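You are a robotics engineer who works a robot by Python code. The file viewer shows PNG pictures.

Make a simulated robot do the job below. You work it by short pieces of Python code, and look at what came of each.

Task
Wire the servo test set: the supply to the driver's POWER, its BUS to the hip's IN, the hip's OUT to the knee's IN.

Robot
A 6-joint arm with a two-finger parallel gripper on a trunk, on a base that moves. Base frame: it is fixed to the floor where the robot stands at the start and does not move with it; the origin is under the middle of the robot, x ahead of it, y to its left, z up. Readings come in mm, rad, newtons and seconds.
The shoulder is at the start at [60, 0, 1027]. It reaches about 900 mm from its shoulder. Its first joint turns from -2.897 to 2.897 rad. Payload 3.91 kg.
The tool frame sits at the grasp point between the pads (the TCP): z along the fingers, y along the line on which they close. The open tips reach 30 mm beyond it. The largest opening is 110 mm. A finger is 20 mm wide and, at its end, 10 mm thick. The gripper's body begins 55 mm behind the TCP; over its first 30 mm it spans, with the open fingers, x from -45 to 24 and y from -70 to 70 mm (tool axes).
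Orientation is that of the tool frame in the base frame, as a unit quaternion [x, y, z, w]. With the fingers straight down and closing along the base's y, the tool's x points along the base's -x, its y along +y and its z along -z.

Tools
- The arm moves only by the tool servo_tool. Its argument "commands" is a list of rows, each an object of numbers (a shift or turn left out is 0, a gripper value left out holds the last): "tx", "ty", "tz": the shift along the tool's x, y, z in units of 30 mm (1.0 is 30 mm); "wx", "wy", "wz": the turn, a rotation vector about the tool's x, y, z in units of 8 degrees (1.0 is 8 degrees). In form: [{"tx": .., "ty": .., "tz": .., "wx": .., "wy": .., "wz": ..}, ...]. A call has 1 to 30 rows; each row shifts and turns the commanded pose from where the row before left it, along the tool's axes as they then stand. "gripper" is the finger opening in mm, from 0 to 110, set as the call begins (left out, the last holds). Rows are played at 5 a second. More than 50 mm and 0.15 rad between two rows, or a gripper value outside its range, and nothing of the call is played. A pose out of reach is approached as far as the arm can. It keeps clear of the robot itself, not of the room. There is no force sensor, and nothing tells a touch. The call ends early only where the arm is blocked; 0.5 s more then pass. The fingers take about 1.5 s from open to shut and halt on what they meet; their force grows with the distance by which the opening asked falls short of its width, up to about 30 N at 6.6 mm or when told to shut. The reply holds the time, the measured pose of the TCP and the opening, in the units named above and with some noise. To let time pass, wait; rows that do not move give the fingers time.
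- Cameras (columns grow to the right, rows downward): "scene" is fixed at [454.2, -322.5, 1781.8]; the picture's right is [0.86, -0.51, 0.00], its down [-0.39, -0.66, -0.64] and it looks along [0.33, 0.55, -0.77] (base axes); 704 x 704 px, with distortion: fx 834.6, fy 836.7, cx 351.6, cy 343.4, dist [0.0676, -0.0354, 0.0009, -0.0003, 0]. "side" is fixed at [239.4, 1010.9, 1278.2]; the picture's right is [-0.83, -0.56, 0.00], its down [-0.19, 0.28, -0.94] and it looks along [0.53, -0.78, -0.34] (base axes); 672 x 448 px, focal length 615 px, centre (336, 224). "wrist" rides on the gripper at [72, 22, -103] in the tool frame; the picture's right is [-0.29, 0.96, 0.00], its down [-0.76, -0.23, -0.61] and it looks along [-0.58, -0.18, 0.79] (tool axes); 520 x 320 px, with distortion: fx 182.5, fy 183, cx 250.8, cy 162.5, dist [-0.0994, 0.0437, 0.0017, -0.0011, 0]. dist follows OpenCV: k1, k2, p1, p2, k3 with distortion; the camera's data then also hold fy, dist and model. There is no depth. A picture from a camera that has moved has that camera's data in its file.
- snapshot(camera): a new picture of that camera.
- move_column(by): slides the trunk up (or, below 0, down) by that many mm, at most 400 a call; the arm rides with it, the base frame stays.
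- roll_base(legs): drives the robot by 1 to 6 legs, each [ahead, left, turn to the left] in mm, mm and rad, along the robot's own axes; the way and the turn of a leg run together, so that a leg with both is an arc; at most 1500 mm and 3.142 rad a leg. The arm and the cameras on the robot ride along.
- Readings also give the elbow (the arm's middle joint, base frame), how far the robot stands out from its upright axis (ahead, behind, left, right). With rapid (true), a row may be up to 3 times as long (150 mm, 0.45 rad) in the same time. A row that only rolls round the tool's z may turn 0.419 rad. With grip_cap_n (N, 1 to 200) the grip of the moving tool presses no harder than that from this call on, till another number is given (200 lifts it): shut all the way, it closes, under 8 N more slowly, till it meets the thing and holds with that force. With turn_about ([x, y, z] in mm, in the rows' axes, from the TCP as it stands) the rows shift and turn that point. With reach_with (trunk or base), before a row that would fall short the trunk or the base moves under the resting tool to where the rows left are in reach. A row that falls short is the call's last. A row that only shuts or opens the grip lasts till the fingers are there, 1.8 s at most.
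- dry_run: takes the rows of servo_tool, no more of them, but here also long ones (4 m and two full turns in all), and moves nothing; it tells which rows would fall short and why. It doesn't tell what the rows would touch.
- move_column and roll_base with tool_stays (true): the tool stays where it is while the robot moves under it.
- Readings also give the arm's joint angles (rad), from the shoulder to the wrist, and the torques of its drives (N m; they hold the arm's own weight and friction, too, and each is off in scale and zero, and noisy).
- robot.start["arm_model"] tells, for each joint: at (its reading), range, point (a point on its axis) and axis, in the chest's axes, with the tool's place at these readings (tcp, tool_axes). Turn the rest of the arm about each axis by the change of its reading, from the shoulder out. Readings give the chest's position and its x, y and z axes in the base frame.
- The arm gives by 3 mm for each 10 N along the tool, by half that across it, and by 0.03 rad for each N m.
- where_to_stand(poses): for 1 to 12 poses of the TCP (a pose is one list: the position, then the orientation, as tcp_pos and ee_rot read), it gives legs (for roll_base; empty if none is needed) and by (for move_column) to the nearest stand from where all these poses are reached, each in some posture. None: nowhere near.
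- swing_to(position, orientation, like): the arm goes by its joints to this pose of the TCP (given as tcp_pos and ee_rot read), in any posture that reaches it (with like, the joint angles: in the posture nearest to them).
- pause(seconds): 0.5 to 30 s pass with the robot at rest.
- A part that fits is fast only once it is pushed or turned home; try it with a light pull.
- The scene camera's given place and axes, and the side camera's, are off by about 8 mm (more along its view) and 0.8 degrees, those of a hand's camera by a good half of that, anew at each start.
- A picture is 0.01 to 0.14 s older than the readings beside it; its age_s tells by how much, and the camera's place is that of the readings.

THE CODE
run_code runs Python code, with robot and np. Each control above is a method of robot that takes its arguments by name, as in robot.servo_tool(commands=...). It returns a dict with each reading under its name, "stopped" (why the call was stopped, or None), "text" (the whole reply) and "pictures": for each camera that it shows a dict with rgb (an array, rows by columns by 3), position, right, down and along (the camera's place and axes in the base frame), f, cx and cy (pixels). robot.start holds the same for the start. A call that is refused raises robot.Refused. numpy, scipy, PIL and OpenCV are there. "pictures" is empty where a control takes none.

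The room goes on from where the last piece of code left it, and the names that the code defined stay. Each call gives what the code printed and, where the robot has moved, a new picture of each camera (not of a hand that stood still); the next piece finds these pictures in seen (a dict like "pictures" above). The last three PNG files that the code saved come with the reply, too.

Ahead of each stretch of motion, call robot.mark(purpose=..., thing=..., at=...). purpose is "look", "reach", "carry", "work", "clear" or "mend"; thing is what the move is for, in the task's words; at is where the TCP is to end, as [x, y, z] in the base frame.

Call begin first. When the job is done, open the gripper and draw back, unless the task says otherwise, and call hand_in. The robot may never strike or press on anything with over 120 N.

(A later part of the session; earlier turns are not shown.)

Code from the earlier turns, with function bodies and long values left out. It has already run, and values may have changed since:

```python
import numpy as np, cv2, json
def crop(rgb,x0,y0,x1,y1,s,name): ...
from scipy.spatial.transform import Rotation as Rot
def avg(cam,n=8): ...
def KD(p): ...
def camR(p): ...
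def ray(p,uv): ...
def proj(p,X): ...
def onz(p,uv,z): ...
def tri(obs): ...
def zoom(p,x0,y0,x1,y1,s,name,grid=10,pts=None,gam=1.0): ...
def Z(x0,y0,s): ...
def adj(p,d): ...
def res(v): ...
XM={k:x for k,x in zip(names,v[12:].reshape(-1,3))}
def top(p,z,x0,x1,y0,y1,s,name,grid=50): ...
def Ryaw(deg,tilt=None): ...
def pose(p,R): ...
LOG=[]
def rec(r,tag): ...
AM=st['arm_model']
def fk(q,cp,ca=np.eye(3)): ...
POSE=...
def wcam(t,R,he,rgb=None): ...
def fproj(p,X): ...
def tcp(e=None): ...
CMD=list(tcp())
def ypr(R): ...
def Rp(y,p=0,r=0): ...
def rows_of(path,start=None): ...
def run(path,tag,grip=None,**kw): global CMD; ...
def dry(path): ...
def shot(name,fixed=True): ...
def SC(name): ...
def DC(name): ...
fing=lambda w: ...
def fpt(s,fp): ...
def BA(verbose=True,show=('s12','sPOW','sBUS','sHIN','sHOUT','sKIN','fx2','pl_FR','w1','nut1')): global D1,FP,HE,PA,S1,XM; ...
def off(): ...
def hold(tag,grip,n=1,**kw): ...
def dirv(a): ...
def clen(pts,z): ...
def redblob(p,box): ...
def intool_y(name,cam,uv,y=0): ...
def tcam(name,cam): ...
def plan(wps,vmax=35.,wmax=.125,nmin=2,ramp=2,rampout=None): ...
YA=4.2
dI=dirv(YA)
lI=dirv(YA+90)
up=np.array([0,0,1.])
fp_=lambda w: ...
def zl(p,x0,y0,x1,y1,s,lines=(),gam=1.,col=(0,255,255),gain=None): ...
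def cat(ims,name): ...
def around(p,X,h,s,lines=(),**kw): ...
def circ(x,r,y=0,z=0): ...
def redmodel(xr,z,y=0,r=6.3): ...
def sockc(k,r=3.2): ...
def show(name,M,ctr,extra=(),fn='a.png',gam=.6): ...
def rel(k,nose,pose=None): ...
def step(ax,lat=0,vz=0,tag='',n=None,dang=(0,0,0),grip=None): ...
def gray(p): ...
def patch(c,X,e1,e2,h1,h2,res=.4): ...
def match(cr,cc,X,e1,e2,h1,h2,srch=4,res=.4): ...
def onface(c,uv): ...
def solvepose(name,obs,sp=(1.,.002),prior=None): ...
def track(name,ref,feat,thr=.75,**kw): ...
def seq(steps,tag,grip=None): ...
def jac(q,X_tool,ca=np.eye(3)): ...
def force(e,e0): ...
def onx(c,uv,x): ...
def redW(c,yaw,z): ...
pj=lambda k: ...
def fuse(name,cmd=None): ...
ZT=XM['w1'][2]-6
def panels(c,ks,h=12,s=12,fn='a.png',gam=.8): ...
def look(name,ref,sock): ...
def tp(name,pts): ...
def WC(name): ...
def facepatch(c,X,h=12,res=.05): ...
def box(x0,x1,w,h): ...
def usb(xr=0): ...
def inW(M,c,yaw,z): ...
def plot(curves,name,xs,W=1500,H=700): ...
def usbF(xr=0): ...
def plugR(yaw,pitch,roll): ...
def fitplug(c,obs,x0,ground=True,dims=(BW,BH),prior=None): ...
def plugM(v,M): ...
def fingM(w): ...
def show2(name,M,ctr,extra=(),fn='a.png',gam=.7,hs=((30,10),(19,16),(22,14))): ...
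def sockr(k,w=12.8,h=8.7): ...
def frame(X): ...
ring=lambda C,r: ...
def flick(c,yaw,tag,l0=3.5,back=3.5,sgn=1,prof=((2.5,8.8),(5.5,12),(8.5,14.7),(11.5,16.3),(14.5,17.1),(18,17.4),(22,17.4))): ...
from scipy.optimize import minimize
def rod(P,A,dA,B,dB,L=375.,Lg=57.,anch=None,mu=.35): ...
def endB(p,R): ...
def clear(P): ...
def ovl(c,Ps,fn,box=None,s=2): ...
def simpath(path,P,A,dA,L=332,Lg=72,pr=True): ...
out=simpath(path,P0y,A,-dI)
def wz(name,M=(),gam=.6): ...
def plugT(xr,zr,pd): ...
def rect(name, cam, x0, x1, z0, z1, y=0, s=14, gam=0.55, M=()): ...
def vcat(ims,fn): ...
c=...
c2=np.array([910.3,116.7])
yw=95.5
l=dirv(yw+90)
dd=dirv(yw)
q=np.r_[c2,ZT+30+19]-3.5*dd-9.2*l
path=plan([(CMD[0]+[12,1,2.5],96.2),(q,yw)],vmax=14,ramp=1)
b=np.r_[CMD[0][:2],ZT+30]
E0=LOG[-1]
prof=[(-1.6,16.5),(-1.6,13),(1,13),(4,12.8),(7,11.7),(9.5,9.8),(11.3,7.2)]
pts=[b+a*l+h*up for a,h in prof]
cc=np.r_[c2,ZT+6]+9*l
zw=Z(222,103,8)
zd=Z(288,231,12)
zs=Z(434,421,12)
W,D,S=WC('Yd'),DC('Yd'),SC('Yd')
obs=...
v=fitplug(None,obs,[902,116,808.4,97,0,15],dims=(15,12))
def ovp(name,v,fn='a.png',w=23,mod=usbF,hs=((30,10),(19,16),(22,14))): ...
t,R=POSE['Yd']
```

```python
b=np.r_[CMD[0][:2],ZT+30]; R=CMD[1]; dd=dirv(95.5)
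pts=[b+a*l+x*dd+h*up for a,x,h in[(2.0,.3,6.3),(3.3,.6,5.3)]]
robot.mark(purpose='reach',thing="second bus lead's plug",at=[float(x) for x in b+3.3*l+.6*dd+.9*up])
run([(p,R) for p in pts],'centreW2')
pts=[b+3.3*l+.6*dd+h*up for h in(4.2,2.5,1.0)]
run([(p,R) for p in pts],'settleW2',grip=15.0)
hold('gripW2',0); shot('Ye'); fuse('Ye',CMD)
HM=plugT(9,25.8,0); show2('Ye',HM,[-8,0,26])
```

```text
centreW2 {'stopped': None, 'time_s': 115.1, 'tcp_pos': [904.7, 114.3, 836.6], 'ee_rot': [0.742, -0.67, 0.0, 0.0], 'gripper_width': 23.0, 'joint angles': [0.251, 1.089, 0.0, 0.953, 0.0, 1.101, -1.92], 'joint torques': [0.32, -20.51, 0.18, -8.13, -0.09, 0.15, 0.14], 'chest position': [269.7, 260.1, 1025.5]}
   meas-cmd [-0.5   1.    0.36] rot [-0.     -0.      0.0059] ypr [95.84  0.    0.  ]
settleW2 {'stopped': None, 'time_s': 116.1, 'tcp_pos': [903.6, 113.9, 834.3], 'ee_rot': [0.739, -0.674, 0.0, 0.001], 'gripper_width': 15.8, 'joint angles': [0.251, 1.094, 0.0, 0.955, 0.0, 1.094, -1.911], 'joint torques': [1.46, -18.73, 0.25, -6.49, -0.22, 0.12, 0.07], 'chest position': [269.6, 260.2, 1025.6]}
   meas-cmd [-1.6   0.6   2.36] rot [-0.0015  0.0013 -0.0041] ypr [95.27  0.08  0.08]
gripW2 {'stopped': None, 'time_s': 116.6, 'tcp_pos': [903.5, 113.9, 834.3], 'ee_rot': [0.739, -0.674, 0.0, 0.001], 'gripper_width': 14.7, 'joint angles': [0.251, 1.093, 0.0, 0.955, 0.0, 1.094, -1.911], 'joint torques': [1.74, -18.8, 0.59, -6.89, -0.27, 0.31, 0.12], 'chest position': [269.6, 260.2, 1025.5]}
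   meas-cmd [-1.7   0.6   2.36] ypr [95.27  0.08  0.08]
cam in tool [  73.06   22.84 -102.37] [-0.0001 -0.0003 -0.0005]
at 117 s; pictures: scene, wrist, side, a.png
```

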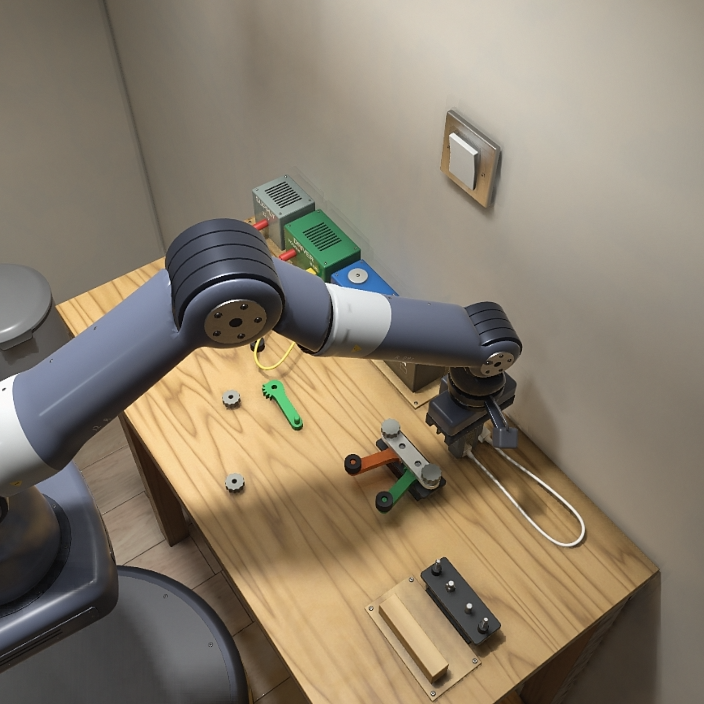

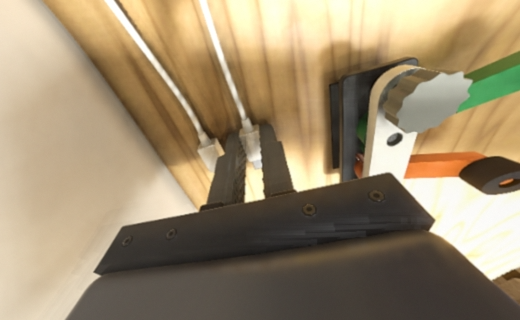

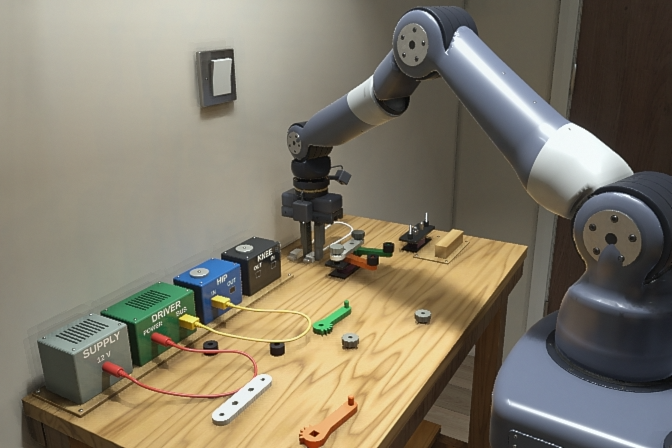

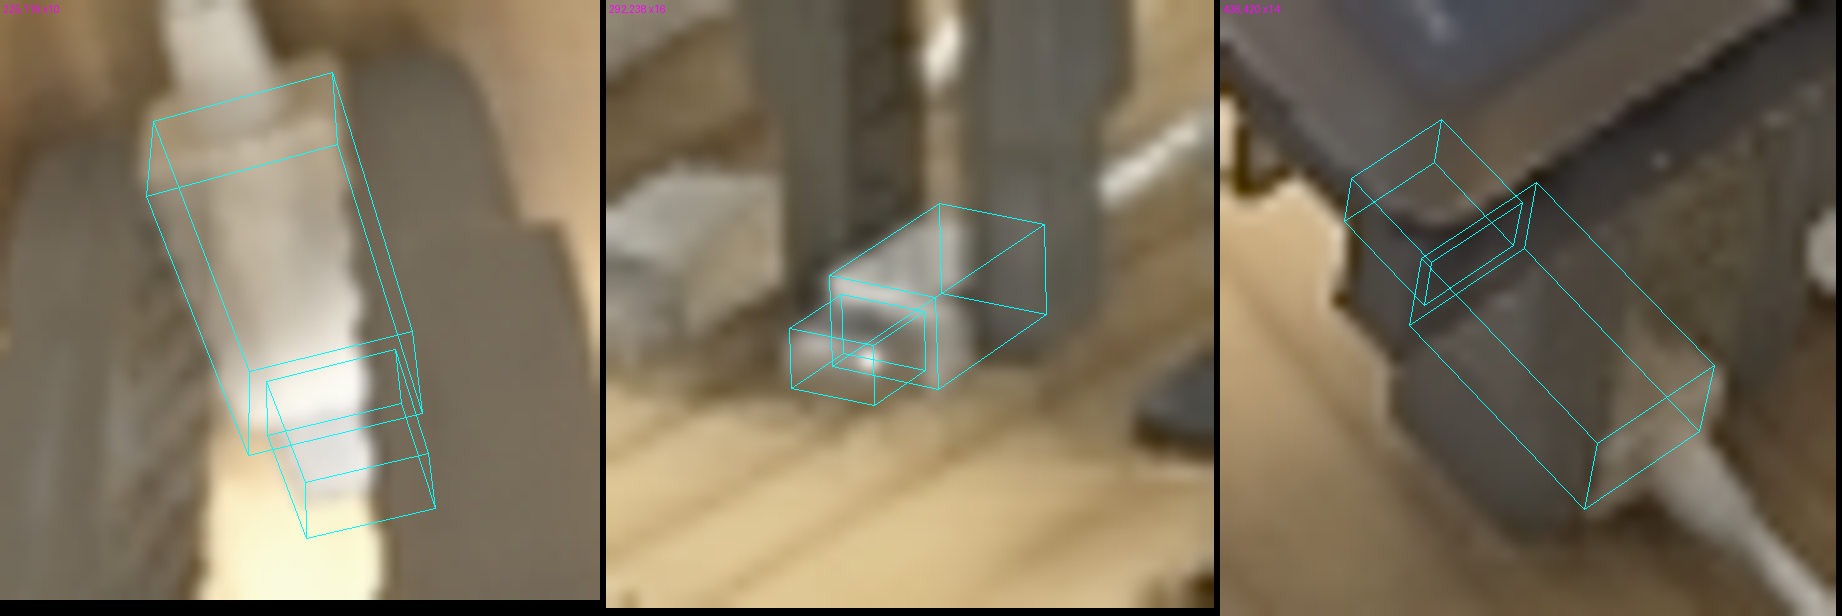

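```python
S=SC('Ye'); zoom(S,450,410,600,560,8,'a.png')
def rodF(P,B,dB,L=375.,Lg=72.,anch=None,mu=.35,mp=580.):
    # P[0]=held plug's rear ... P[-4]=free plug's rear, P[-1]=its nose
    N=len(P)-4; h=L/N; hs=np.r_[np.full(N+1,h),[12.67]*3]; EI=Lg**3
    m=np.r_[0,np.full(N,h),h/2+mp*.25,mp*.4,mp*.3,mp*.05]; rad=np.r_[np.full(N+1,2.),6,6,6,4]; kb=np.full(N+3,EI/h); kb[0]*=2; kb[N]*=2; kb[N+1:]*=60; kc=100+3*m
    def f(x):
        Q=np.vstack([B-h*dB,B,x.reshape(-1,3)]); g=np.zeros_like(Q); e=np.diff(Q,axis=0); t=e/hs[:,None]; d=np.diff(t,axis=0); E=.5*(kb*(d**2).sum(1)).sum(); gt=np.zeros_like(t); gt[1:]+=kb[:,None]*d; gt[:-1]-=kb[:,None]*d
        l=np.linalg.norm(e,axis=1); k=4000; E+=.5*k*((l-hs)**2).sum(); ge=gt/hs[:,None]+(k*(l-hs)/l)[:,None]*e; g[1:]+=ge; g[:-1]-=ge
        E+=(m*(Q[:,2]-ZT)).sum(); g[:,2]+=m
        pen=np.maximum(ZT+rad-Q[:,2],0); E+=.5*(kc*pen**2).sum(); g[:,2]-=kc*pen
        if anch is not None:
            Nn=(kc*np.maximum(ZT+rad-np.r_[1e4,anch[1][:,2]],0))[1:]; dd=Q[1:,:2]-anch[0][:,:2]; s=np.sqrt((dd**2).sum(1)+.25); E+=(mu*Nn*s).sum(); g[1:,:2]+=(mu*Nn/s)[:,None]*dd
        return E,g[2:].ravel()
    r=minimize(f,P[1:].ravel(),jac=True,method='L-BFGS-B',options=dict(maxiter=4000,maxfun=6000,ftol=1e-13,maxcor=25)); return np.vstack([B,r.x.reshape(-1,3)])
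```

```text
at 117 s; pictures: a.png
```

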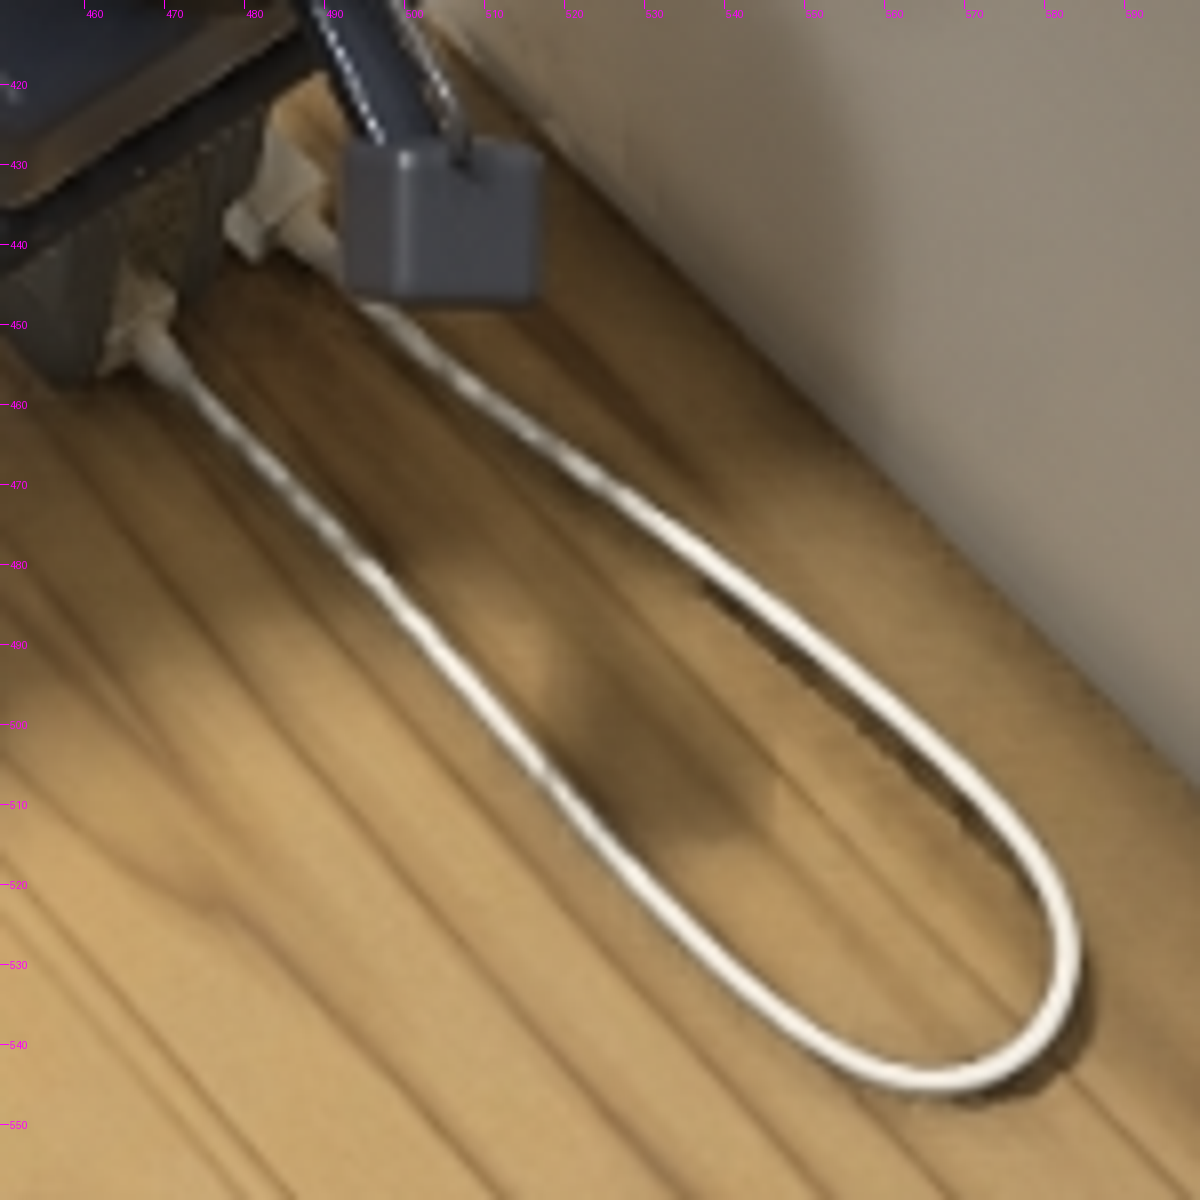

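```python
from scipy.interpolate import CubicSpline
zs=Z(450,410,8)
px=[(140,328,807),(250,448,806),(375,578,804),(545,770,803.5),(700,955,804),(840,1058,806),(935,1080,807),(1030,1040,807),(1068,940,806),(1000,810,805),(850,670,803.5),(660,525,803),(470,390,805),(280,228,808)]
Q=np.array([onz(S,zs(a,b),z) for a,b,z in px]); s=np.r_[0,np.cumsum(np.linalg.norm(np.diff(Q,axis=0),axis=1))]; cs=CubicSpline(s,Q); QQ=cs(np.linspace(0,s[-1],400)); LW=np.linalg.norm(np.diff(QQ,axis=0),axis=1).sum(); print(LW,Q[[0,-2,-1]].round(0))
Pw=cs(np.linspace(0,s[-1],29)); d=Pw[-1]-Pw[-2]; d[2]=0; d/=np.linalg.norm(d); Pw0=np.vstack([Pw,Pw[-1]+np.outer([12.67,25.3,38],d)])
NOSE=np.array([-28,0,27.6])
def endB(p,R): return p+R.apply([10,0,27.3]),R.apply([1,0,0])
def obst(P):
    Q=np.vstack([np.linspace(a,b,4) for a,b in zip(P[:-1],P[1:])]); o={}
    for k,(c,hx_,hy_,z) in {'model':((820.5,120.5),19,52,850),'knobN':((815.5,162),12,12,863),'knee':((922,271),27,42,876),'rollO':((780,140),40,18,853)}.items():
        dd=Q[:,:2]-c; a=np.maximum(abs(dd@dI[:2])-hx_,0); b=np.maximum(abs(dd@lI[:2])-hy_,0); dist=np.sqrt(a*a+b*b+np.maximum(Q[:,2]-z,0)**2).min()-2
        if dist<15:o[k]=round(float(dist))
    return o
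def simF(path,P,pr=True,sub=2):
    out=[]; last=(CMD[0],CMD[1])
    for p,R in path:
        for j in range(1,sub+1):
            f=j/sub; pp=last[0]+f*(p-last[0]); RR=Rot.from_rotvec(f*(R*last[1].inv()).as_rotvec())*last[1]
            B,dB=endB(pp,RR); P1=P+np.linspace(1,0,len(P))[:,None]**2*(B-P[0]); Pn=rodF(P1,B,dB,LW,anch=(P,P)); P=rodF(Pn,B,dB,LW,anch=(P,Pn))
        last=(p,R); out.append(P); dn=P[-1]-P[-4]
        if pr: print(p.round(0),round(ypr(R)[0]),'plug',P[-3].round(0),'yaw',round(np.degrees(np.arctan2(dn[1],dn[0]))),'el',round(np.degrees(np.arcsin(dn[2]/np.linalg.norm(dn)))),'xmin',P[P[:,0].argmin()].round(0),obst(P),{k:float(v) for k,v in clear(P).items()})
    return out
preO=XM['sHOUT']-8*dI-Rp(YA).apply(NOSE); print(preO)
path=plan([((903,112,900),95.5),((900,70,1080),96),((897,55,1225),97),((885,175,1150),95),((868,290,1010),62),((852,352,910),14),(preO,YA)],vmax=44,wmax=.14,rampout=3); print(len(path))
import time; t0=time.time(); out=simF(path,Pw0); print(time.time()-t0)
ovl(SC('Ye'),out[::4]+[out[-1]],'b.png',(200,150,620,570),3)
```

```text
394.4882365612261 [[906. 104. 807.]
 [947.  67. 805.]
 [938. 108. 808.]]
[849.39871031 358.32182542 866.81937416]
27
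Traceback (most recent call last):
  File "code105", line 25, in <module>
    import time; t0=time.time(); out=simF(path,Pw0); print(time.time()-t0)
                                     ~~~~^^^^^^^^^^
  File "code105", line 21, in simF
    if pr: print(p.round(0),round(ypr(R)[0]),'plug',P[-3].round(0),'yaw',round(np.degrees(np.arctan2(dn[1],dn[0]))),'el',round(np.degrees(np.arcsin(dn[2]/np.linalg.norm(dn)))),'xmin',P[P[:,0].argmin()].round(0),obst(P),{k:float(v) for k,v in clear(P).items()})
                                                                                                                                                                                                                                                  ~~~~~^^^
  File "code80", line 23, in clear
    for k,(x,y,z,r) in pts.items():
                       ^^^^^^^^^
AttributeError: 'list' object has no attribute 'items'
at 117 s; pictures: none, as the robot has not moved
```

```python
LOOSE={'blk1':(827,472,813.4,8),'blk2':(746,420,813.4,8),'nut1':(668,347,814,11),'grnH':(731,330,809,16),'grnM':(731,298,809,8),'grnP':(731,265,818,5)}
def clear(P):
    Q=np.vstack([np.linspace(a,b,5) for a,b in zip(P[:-1],P[1:])]); o={}
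    for k,(x,y,z,r) in LOOSE.items():
        dr=np.maximum(np.hypot(Q[:,0]-x,Q[:,1]-y)-r,0); dz=np.maximum(Q[:,2]-z,0); d=np.hypot(dr,dz).min()-2
        if d<6:o[k]=round(d,1)
    return o
path=plan([((903,112,900),95.5),((900,70,1080),96),((897,45,1245),97),((885,170,1165),95),((868,290,1015),62),((852,352,910),14),(preO,YA)],vmax=44,wmax=.14,rampout=3); print(len(path))
t0=time.time(); out=simF(path,Pw0); print(time.time()-t0)
ovl(SC('Ye'),out[::4]+[out[-1]],'b.png',(200,150,620,570),3)
```

```text
28
[905. 113. 846.] 96 plug [936. 120. 807.] yaw 119 el 0 xmin [896.   6. 805.] {} {}
[904. 113. 875.] 96 plug [936. 120. 807.] yaw 122 el 0 xmin [896.  10. 818.] {} {}
[903. 111. 918.] 96 plug [937. 120. 807.] yaw 126 el 0 xmin [897.  13. 849.] {} {}
[902. 103. 961.] 96 plug [937. 120. 807.] yaw 129 el 0 xmin [902.  19. 895.] {} {}
[ 901.   91. 1002.] 96 plug [937. 120. 807.] yaw 132 el 0 xmin [902.  81. 975.] {} {}
[ 901.   79. 1044.] 96 plug [937. 120. 807.] yaw 133 el 1 xmin [ 902.   69. 1016.] {} {}
[ 900.   69. 1086.] 96 plug [939. 122. 807.] yaw 108 el 1 xmin [ 901.   59. 1058.] {} {}
[ 899.   62. 1128.] 96 plug [939. 122. 807.] yaw 94 el 0 xmin [ 900.   52. 1101.] {} {}
[ 899.   56. 1171.] 97 plug [936. 122. 807.] yaw 77 el -4 xmin [ 900.   46. 1144.] {} {}
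[ 898.   49. 1214.] 97 plug [936. 125. 816.] yaw 75 el -32 xmin [ 899.   39. 1186.] {} {}
[ 896.   55. 1239.] 97 plug [926.  92. 824.] yaw 73 el -55 xmin [ 897.   45. 1212.] {} {}
[ 892.   92. 1218.] 96 plug [920.  86. 815.] yaw 63 el -29 xmin [ 893.   82. 1191.] {} {}
[ 889.  129. 1195.] 96 plug [915.  87. 809.] yaw 52 el -14 xmin [877.  45. 906.] {} {}
[ 886.  164. 1170.] 95 plug [911.  94. 807.] yaw 12 el -3 xmin [838.  85. 887.] {'model': -1} {}
[ 882.  195. 1140.] 93 plug [911.  94. 807.] yaw 2 el 0 xmin [816. 115. 878.] {'model': -2, 'rollO': 13} {}
[ 878.  223. 1108.] 87 plug [911.  93. 807.] yaw -15 el 1 xmin [809. 161. 858.] {'model': -2, 'knobN': -2, 'rollO': -2} {}
[ 875.  249. 1075.] 79 plug [912.  92. 807.] yaw -18 el 1 xmin [798. 183. 843.] {'model': -2, 'knobN': -2, 'rollO': -2} {}
[ 872.  270. 1045.] 71 plug [912.  92. 807.] yaw -19 el 0 xmin [789. 200. 832.] {'model': -2, 'knobN': -2, 'rollO': -2} {}
[ 869.  287. 1019.] 63 plug [912.  92. 807.] yaw -20 el 0 xmin [780. 214. 825.] {'model': -2, 'knobN': -2, 'rollO': -2} {}
[865. 302. 997.] 55 plug [912.  92. 807.] yaw -21 el 0 xmin [773. 227. 822.] {'model': -2, 'knobN': -2, 'rollO': -2} {}
[862. 315. 980.] 48 plug [912.  91. 807.] yaw -22 el 0 xmin [768. 240. 822.] {'model': -2, 'knobN': -2, 'rollO': -2} {}
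[860. 326. 966.] 40 plug [912.  91. 807.] yaw -22 el 0 xmin [765. 241. 815.] {'model': -2, 'knobN': -2, 'rollO': -2} {}
[857. 335. 952.] 32 plug [912.  91. 807.] yaw -23 el 0 xmin [763. 254. 817.] {'model': -2, 'knobN': -2, 'rollO': -2} {}
[855. 343. 936.] 24 plug [912.  91. 807.] yaw -23 el 0 xmin [760. 254. 811.] {'model': -2, 'knobN': -2, 'rollO': -2} {}
[853. 350. 916.] 16 plug [913.  91. 807.] yaw -23 el 0 xmin [756. 267. 809.] {'model': -2, 'knobN': -2, 'rollO': -2} {}
[851. 355. 895.] 10 plug [913.  91. 807.] yaw -24 el 0 xmin [752. 267. 805.] {'model': -2, 'knobN': -2, 'rollO': -2} {}
[850. 357. 876.] 6 plug [913.  90. 807.] yaw -24 el 0 xmin [749. 279. 804.] {'model': -2, 'knobN': -2, 'rollO': -2} {}
[849. 358. 867.] 4 plug [913.  90. 807.] yaw -25 el 0 xmin [747. 278. 803.] {'model': -2, 'knobN': -2, 'rollO': -2} {}
99.79372024536133
at 117 s; pictures: b.png
```

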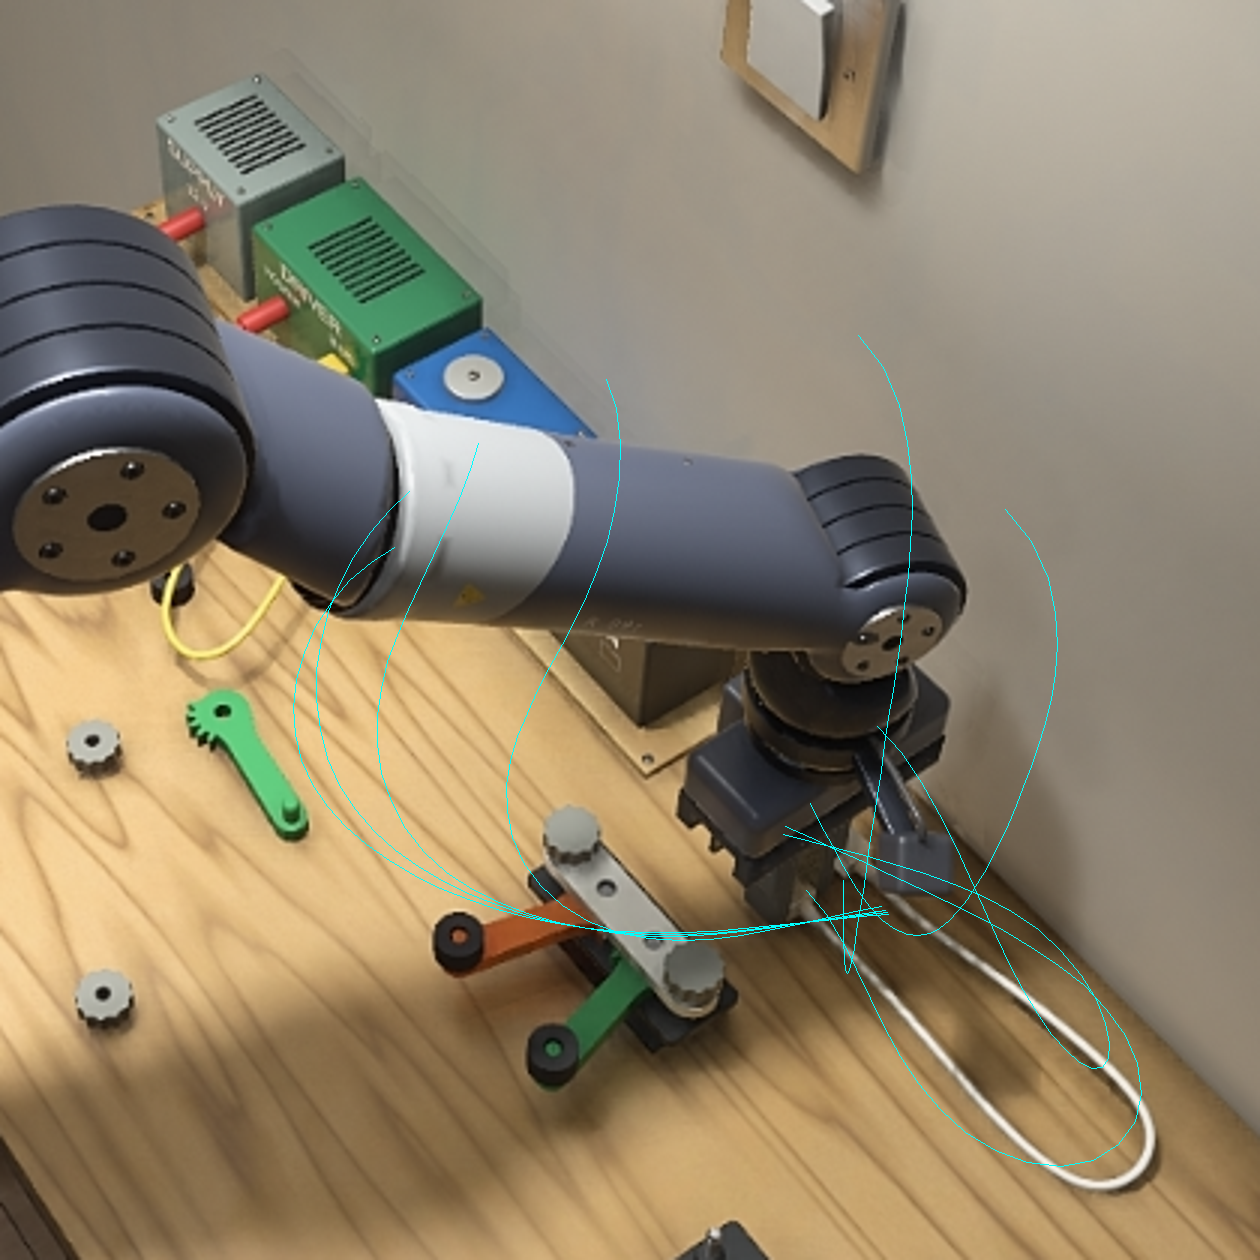

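```python
def pose7(p,a): return [float(x) for x in p]+[float(x) for x in Rp(*np.atleast_1d(a)).as_quat()]
r=robot.where_to_stand(poses=[pose7((893,12,1280),96),pose7((895,-25,832),-85),pose7(preO,YA),pose7((870,246,866),YA)]); print(r['text'] if isinstance(r,dict) else r)
dry([(np.array([893,12,1280.]),Rp(96))])
print(robot.start['text'][:1500])
```

```text
legs: [[225.0, 0.0, 0.0]]
by: 100.0
1 would fall short: row 1 (row 1: joint 5 at its end (1 is at the shoulder); short by 122.0 mm and 0.0 rad; no clear posture reaches the last pose from here; it does with the base 200.0 mm ahead and 0.0 to the left; with reach_with the robot looks for a place from which the rows are in reach)
time_s: 0.0
tcp_pos: [389.3, -237.9, 1106.7]
ee_rot: [0.0, 1.0, 0.0, 0.0]
gripper_width: 109.9
joint angles: [0.625, 0.293, 0.0, 1.401, 0.0, 1.447, -0.625]
joint torques: [0.64, -10.47, 0.11, -9.56, -0.08, 0.13, 0.11]
elbow: [125.7, -43.4, 1384.5]
trunk travel left (down, up): [-467.0, 123.0]
robot x, y, heading: [-2.6, 2.3, -0.001]
stands out: [444.0, 296.0, 296.0, 308.0]
chest position: [-0.1, 0.2, 1026.9]
chest axes: [[1.0, 0.0, -0.0004], [0.0, 1.0, 0.0], [0.0004, 0.0, 1.0]]
at 117 s; pictures: scene, wrist, side
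```

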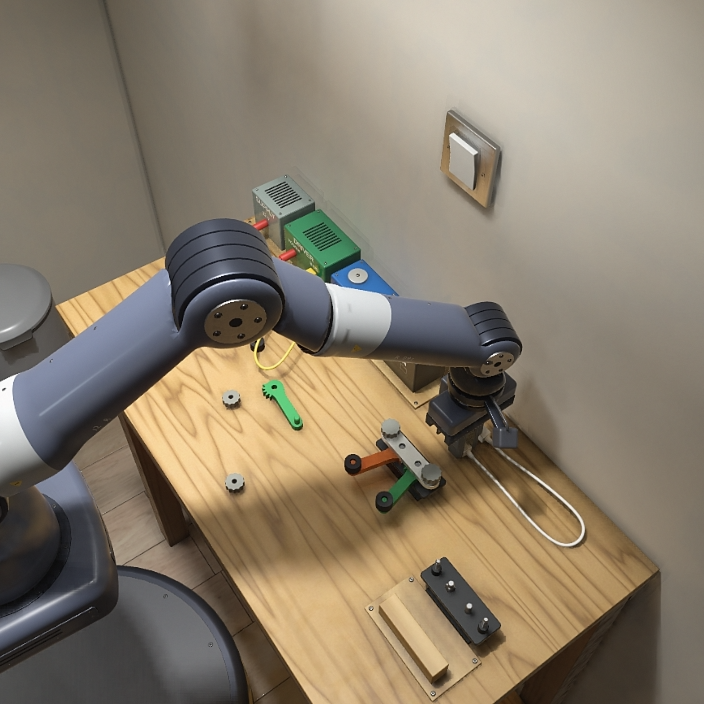

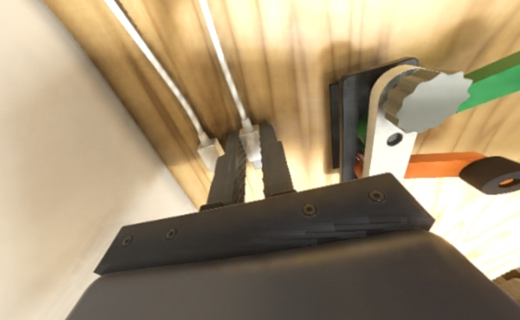

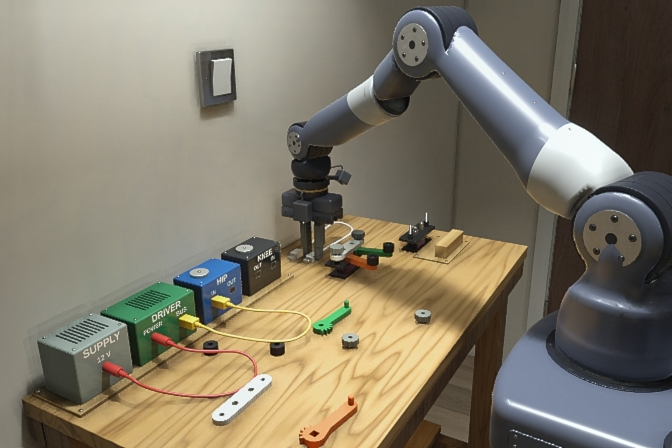

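```python
print(AM['range'])
def tilted(yaw,tau,az=-24): return Rot.from_rotvec(-np.radians(tau)*dirv(az+90))*Rp(yaw)
def eqyaw(R):
    e=R.apply([1,0,0]); ax=np.cross(e,-up); a=np.arctan2(np.linalg.norm(ax),e@-up); w=Rot.from_rotvec(ax/np.linalg.norm(ax)*a).apply(R.apply([0,1,0])); return np.degrees(np.arctan2(w[1],w[0]))%360-90
for Bp in[(893,0,1250),(893,40,1235)]:
  for yaw,tau in[(100,30),(100,38),(100,45),(112,38)]:
    R=tilted(yaw,tau); p=np.array(Bp)-R.apply([10,0,27.3]); wr=p+R.apply([0,0,-205])
    print(Bp,yaw,tau,'ypr',ypr(R).round(0),'eq',round(eqyaw(R)),'exit',R.apply([1,0,0]).round(2),'d',np.linalg.norm(wr-[328,259,1027]).round(0),end=' '); dry([(p,R)])
```

```text
[[-2.86234, 2.86234], [-1.46608, 2.05949], [0.0, 0.0], [0.03491, 2.6529], [-2.86234, 2.86234], [-2.00713, 2.00713], [-3.00197, 3.00197]]
(893, 0, 1250) 100 30 ypr [ 96.  16. -26.] eq 71 exit [ 0.11 -0.95  0.28] d 654.0 1 every row is in reach
(893, 0, 1250) 100 38 ypr [ 94.  20. -33.] eq 61 exit [ 0.07 -0.94  0.34] d 622.0 1 every row is in reach
(893, 0, 1250) 100 45 ypr [ 91.  23. -40.] eq 52 exit [ 0.02 -0.92  0.4 ] d 594.0 1 every row is in reach
(893, 0, 1250) 112 38 ypr [105.  26. -28.] eq 77 exit [ 0.24 -0.87  0.44] d 620.0 1 every row is in reach
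(893, 40, 1235) 100 30 ypr [ 96.  16. -26.] eq 71 exit [ 0.11 -0.95  0.28] d 633.0 1 every row is in reach
(893, 40, 1235) 100 38 ypr [ 94.  20. -33.] eq 61 exit [ 0.07 -0.94  0.34] d 601.0 1 every row is in reach
(893, 40, 1235) 100 45 ypr [ 91.  23. -40.] eq 52 exit [ 0.02 -0.92  0.4 ] d 573.0 1 every row is in reach
(893, 40, 1235) 112 38 ypr [105.  26. -28.] eq 77 exit [ 0.24 -0.87  0.44] d 599.0 1 every row is in reach
at 117 s; pictures: scene, wrist, side
```

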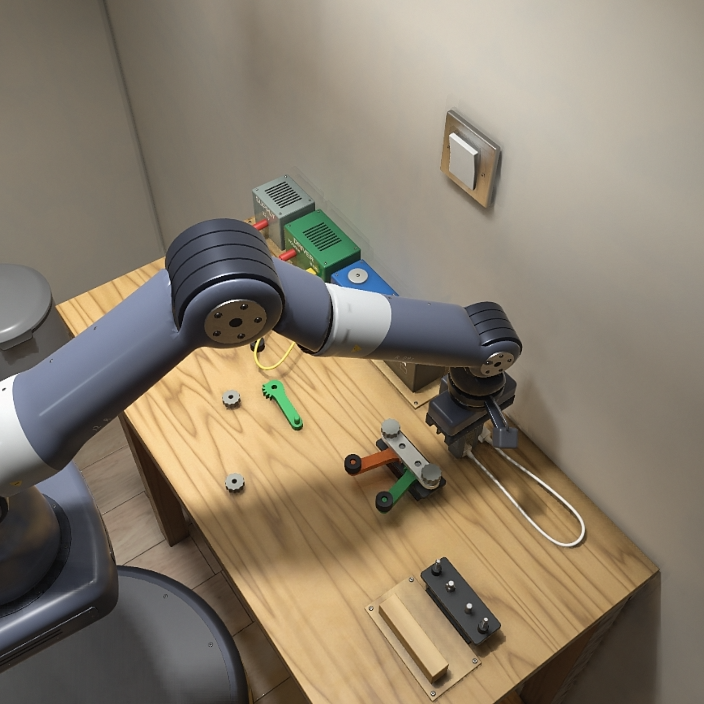

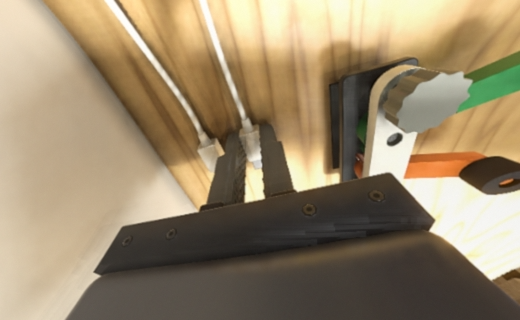

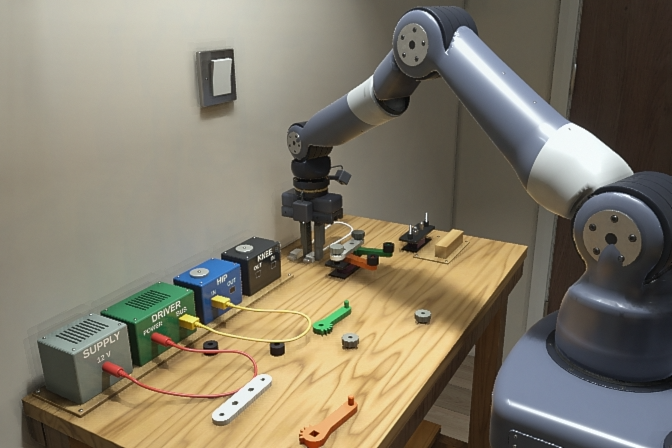

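```python
def viaB(Bp,a): return (np.array(Bp,float)-Rp(*a).apply([10,0,27.3]),a)
print(ypr(tilted(115,27)), eqyaw(tilted(115,27)))
aT=tuple(ypr(tilted(115,27)).round(1))
lift=plan([((903,112,900),95.5),viaB((903,55,1060),(101,7,-7)),viaB((905,-2,1200),(109,16,-16)),viaB((905,-12,1252),aT)],vmax=44,wmax=.13,rampout=5); print(len(lift)); dry(lift)
out=simF(lift,Pw0,sub=2); Ph=out[-1]
```

```text
[111.70692138  20.03724886 -18.48368765] 93.22323373106641
14
14 every row is in reach
[905. 113. 847.] 96 plug [936. 120. 807.] yaw 119 el 0 xmin [896.   6. 805.] {} {}
[904. 113. 876.] 96 plug [936. 120. 807.] yaw 123 el 0 xmin [896.  10. 818.] {} {}
[902. 111. 919.] 96 plug [937. 120. 807.] yaw 126 el 0 xmin [897.  13. 850.] {} {}
[901. 104. 962.] 96 plug [937. 120. 807.] yaw 129 el 0 xmin [903.  93. 935.] {} {}
[ 900.   93. 1005.] 98 plug [937. 120. 807.] yaw 132 el 0 xmin [903.  82. 978.] {} {}
[ 898.   80. 1047.] 99 plug [937. 120. 807.] yaw 132 el 1 xmin [ 903.   68. 1020.] {} {}
[ 897.   67. 1088.] 101 plug [938. 121. 807.] yaw 106 el 1 xmin [ 903.   54. 1063.] {} {}
[ 896.   50. 1129.] 103 plug [938. 122. 807.] yaw 97 el 0 xmin [ 903.   37. 1104.] {} {}
[ 894.   32. 1168.] 106 plug [936. 121. 808.] yaw 85 el -8 xmin [ 904.   18. 1144.] {} {}
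[ 893.   18. 1202.] 108 plug [933.  99. 816.] yaw 84 el -30 xmin [ 905.    4. 1179.] {} {}
[ 892.   10. 1230.] 109 plug [927.  44. 824.] yaw 84 el -55 xmin [ 905.   -4. 1208.] {} {}
[ 891.    5. 1251.] 111 plug [916. -37. 831.] yaw -89 el -90 xmin [ 905.   -8. 1230.] {} {}
[ 891.    3. 1266.] 111 plug [916. -40. 847.] yaw -69 el -90 xmin [ 905.  -11. 1245.] {} {}
[ 890.    2. 1273.] 112 plug [916. -41. 854.] yaw -153 el -90 xmin [ 905.  -12. 1252.] {} {}
at 117 s; pictures: scene, wrist, side
```

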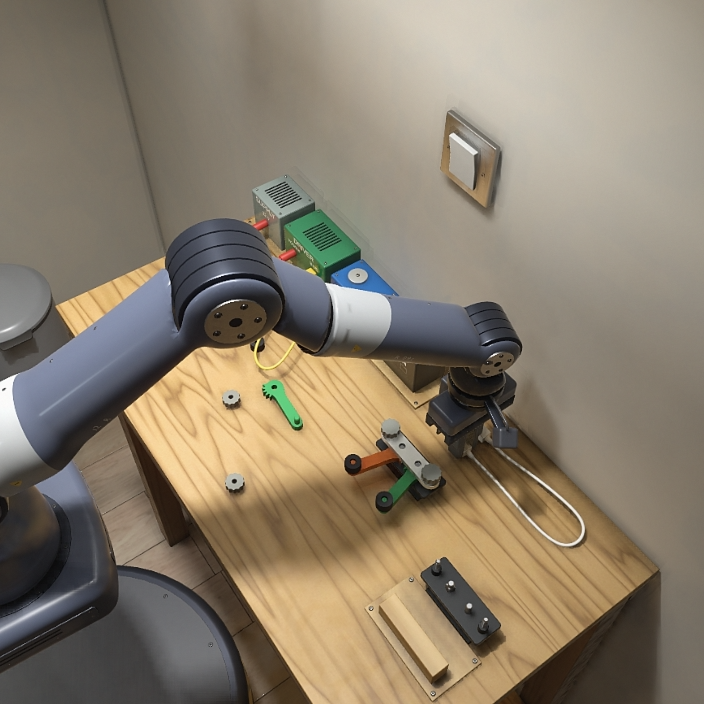

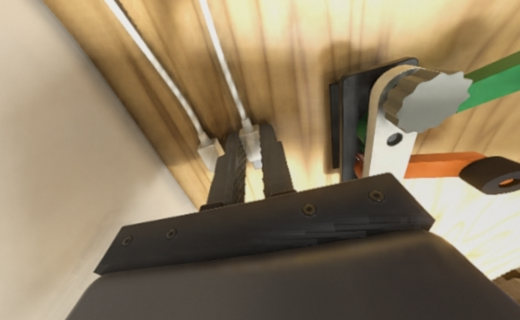

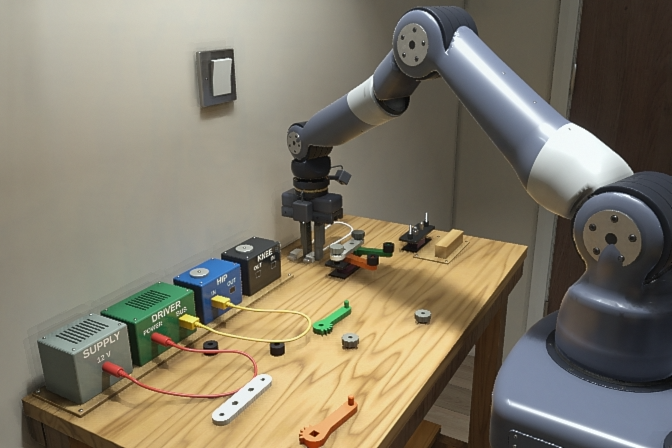

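```python
aT=(110.5,19,-17.5)
lift=plan([((903,112,900),95.5),viaB((903,55,1050),(101,7,-7)),viaB((905,0,1165),(108,16,-15))],vmax=44,wmax=.13,rampout=1)
B0=np.array([905,0,1165.]); 
for dz,f in[(17,.45),(29,.72),(38,.88),(45,.96),(51,1),(56,1),(60,1),(63,1),(65,1)]:
    a=tuple(np.array((108,16,-15))+f*(np.array(aT)-(108,16,-15))); p,a=viaB(B0+[0,-12*f,dz],a); lift.append((p,Rp(*a)))
print([np.round(p).tolist() for p,R in lift]); dry(lift)
robot.mark(purpose='carry',thing="second bus lead: lift it so that its free end hangs",at=[float(x) for x in lift[-1][0]])
r=run(lift,'liftW2'); shot('Yf'); fuse('Yf',CMD)
cat([zl(SC('Yf'),440,430,620,590,5),zl(DC('Yf'),280,170,390,270,8)],'a.png')
```

```text
[[905.0, 113.0, 845.0], [904.0, 113.0, 871.0], [903.0, 111.0, 911.0], [901.0, 106.0, 950.0], [900.0, 97.0, 988.0], [899.0, 85.0, 1026.0], [898.0, 72.0, 1063.0], [896.0, 58.0, 1100.0], [895.0, 42.0, 1136.0], [894.0, 24.0, 1170.0], [893.0, 14.0, 1188.0], [892.0, 9.0, 1204.0], [892.0, 5.0, 1216.0], [891.0, 3.0, 1225.0], [891.0, 2.0, 1231.0], [891.0, 2.0, 1237.0], [891.0, 2.0, 1242.0], [891.0, 2.0, 1246.0], [891.0, 2.0, 1249.0], [891.0, 2.0, 1251.0]]
20 every row is in reach
liftW2 {'stopped': None, 'time_s': 121.0, 'tcp_pos': [889.0, 2.9, 1252.4], 'ee_rot': [0.815, -0.536, 0.219, -0.03], 'gripper_width': 14.7, 'joint angles': [0.428, 0.7, 0.0, 0.438, -0.009, 1.559, -2.405], 'joint torques': [0.74, -17.62, 0.14, -10.63, -0.15, -0.46, 0.03], 'chest position': [269.5, 260.0, 1025.5]}
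   meas-cmd [-2.03  0.98  1.04] rot [ 0.0006  0.0012 -0.002 ] ypr [110.4   18.95 -17.45]
cam in tool [  73.24   21.31 -103.14] [-0.0006 -0.0009 -0.    ]
at 128 s; pictures: scene, wrist, side, a.png
```

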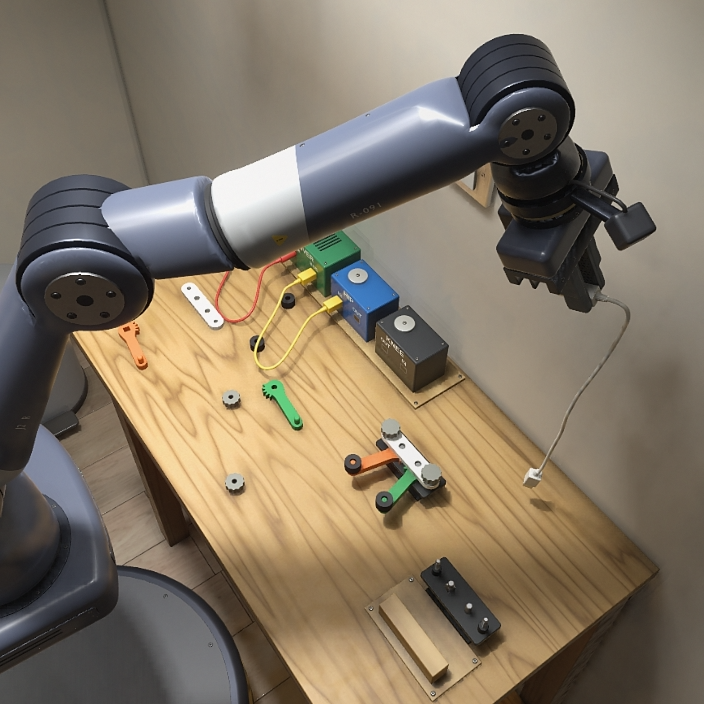

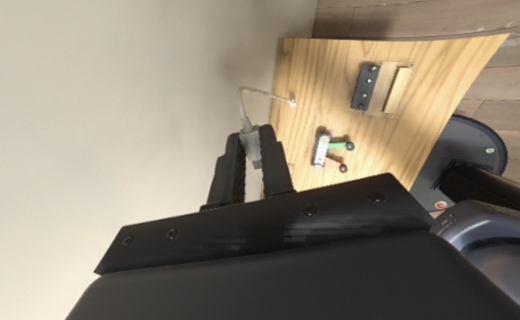

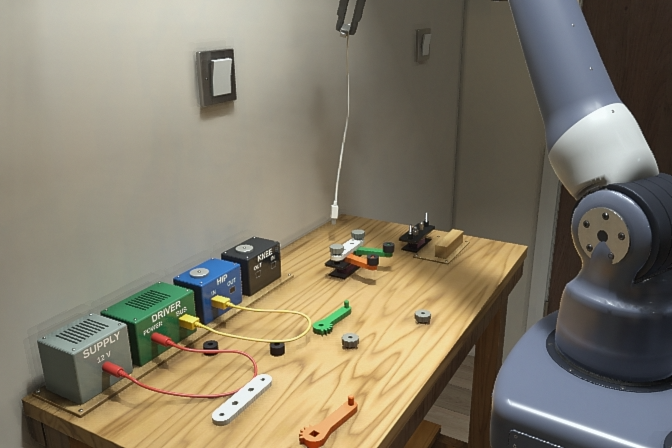

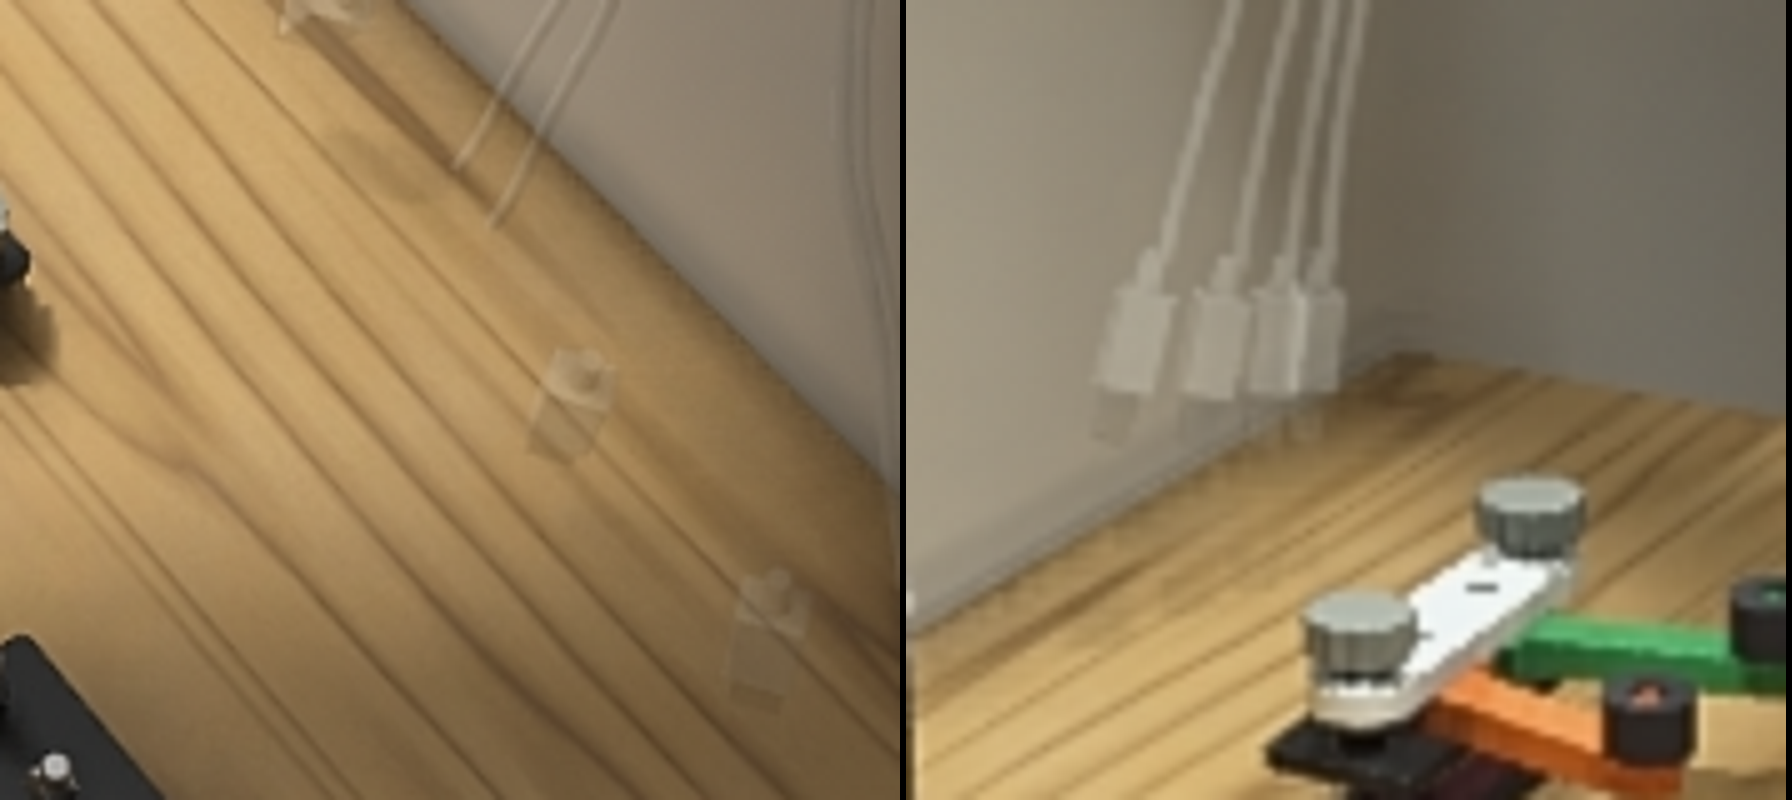

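```python
fr=[]
for i in range(6):
    r=robot.snapshot(camera='side'); fr.append((r['time_s'],r['pictures']['side']))
print([t for t,_ in fr])
def Dn(p): 
    c=dict(DC('Yf')); c['rgb']=p['rgb']; return c
cat([zl(Dn(p),310,180,380,245,4) for t,p in fr],'a.png')
s=robot.snapshot(camera='scene'); d=robot.snapshot(camera='side'); print(s['time_s'],d['time_s'])
c=dict(SC('Yf')); c['rgb']=s['pictures']['scene']['rgb']; cat([zl(c,480,430,640,590,5),zl(Dn(d['pictures']['side']),300,170,390,260,8)],'b.png')
```

```text
Traceback (most recent call last):
  File "code111", line 3, in <module>
    r=robot.snapshot(camera='side'); fr.append((r['time_s'],r['pictures']['side']))
                                                ~^^^^^^^^^^
KeyError: 'time_s'
at 132 s; pictures: none, as the robot has not moved
```

```python
print(r.keys(), r['text'][:300])
fr=[robot.snapshot(camera='scene')['pictures']['scene'] for i in range(4)]
d=robot.snapshot(camera='side')['pictures']['side']
def Cn(c,p): 
    c=dict(c); c['rgb']=p['rgb']; return c
cat([zl(Cn(SC('Yf'),p),500,440,630,590,3) for p in fr],'a.png'); zl(Cn(DC('Yf'),d),300,170,390,260,8).save('b.png')
```

```text
dict_keys(['stopped', 'text', 'taken', 'pictures']) taken
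at 132 s; pictures: a.png, b.png
```

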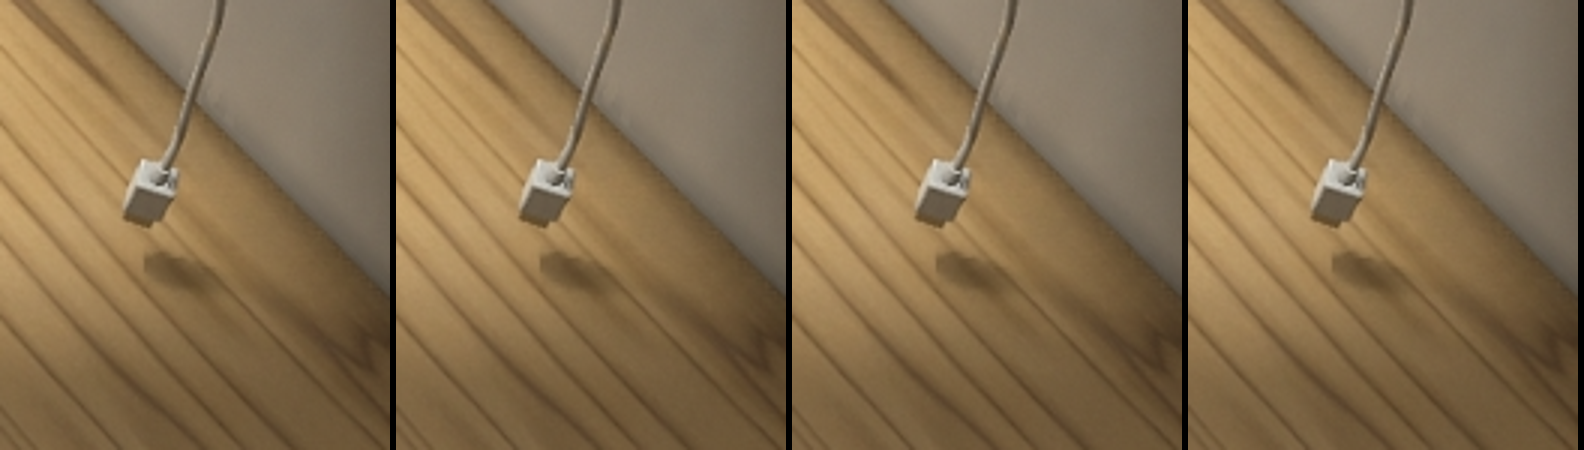

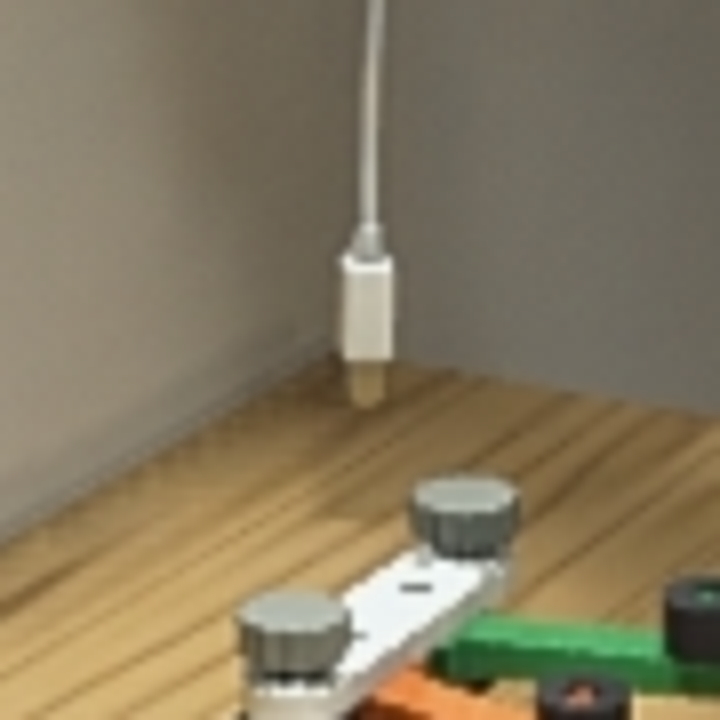

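```python
shot('Yg'); fuse('Yg',CMD)
cat([zl(SC('Yg'),530,482,572,524,16,gam=.8),zl(DC('Yg'),328,190,366,228,18,gam=.8)],'a.png')
cat([zl(SC('Yg'),520,270,660,530,4),zl(DC('Yg'),300,0,400,230,4),zl(WC('Yg'),225,70,325,180,6)],'b.png')
```

```text
cam in tool [  73.24   21.31 -103.14] [-0.0007 -0.0008 -0.    ]
at 132 s; pictures: a.png, b.png
```

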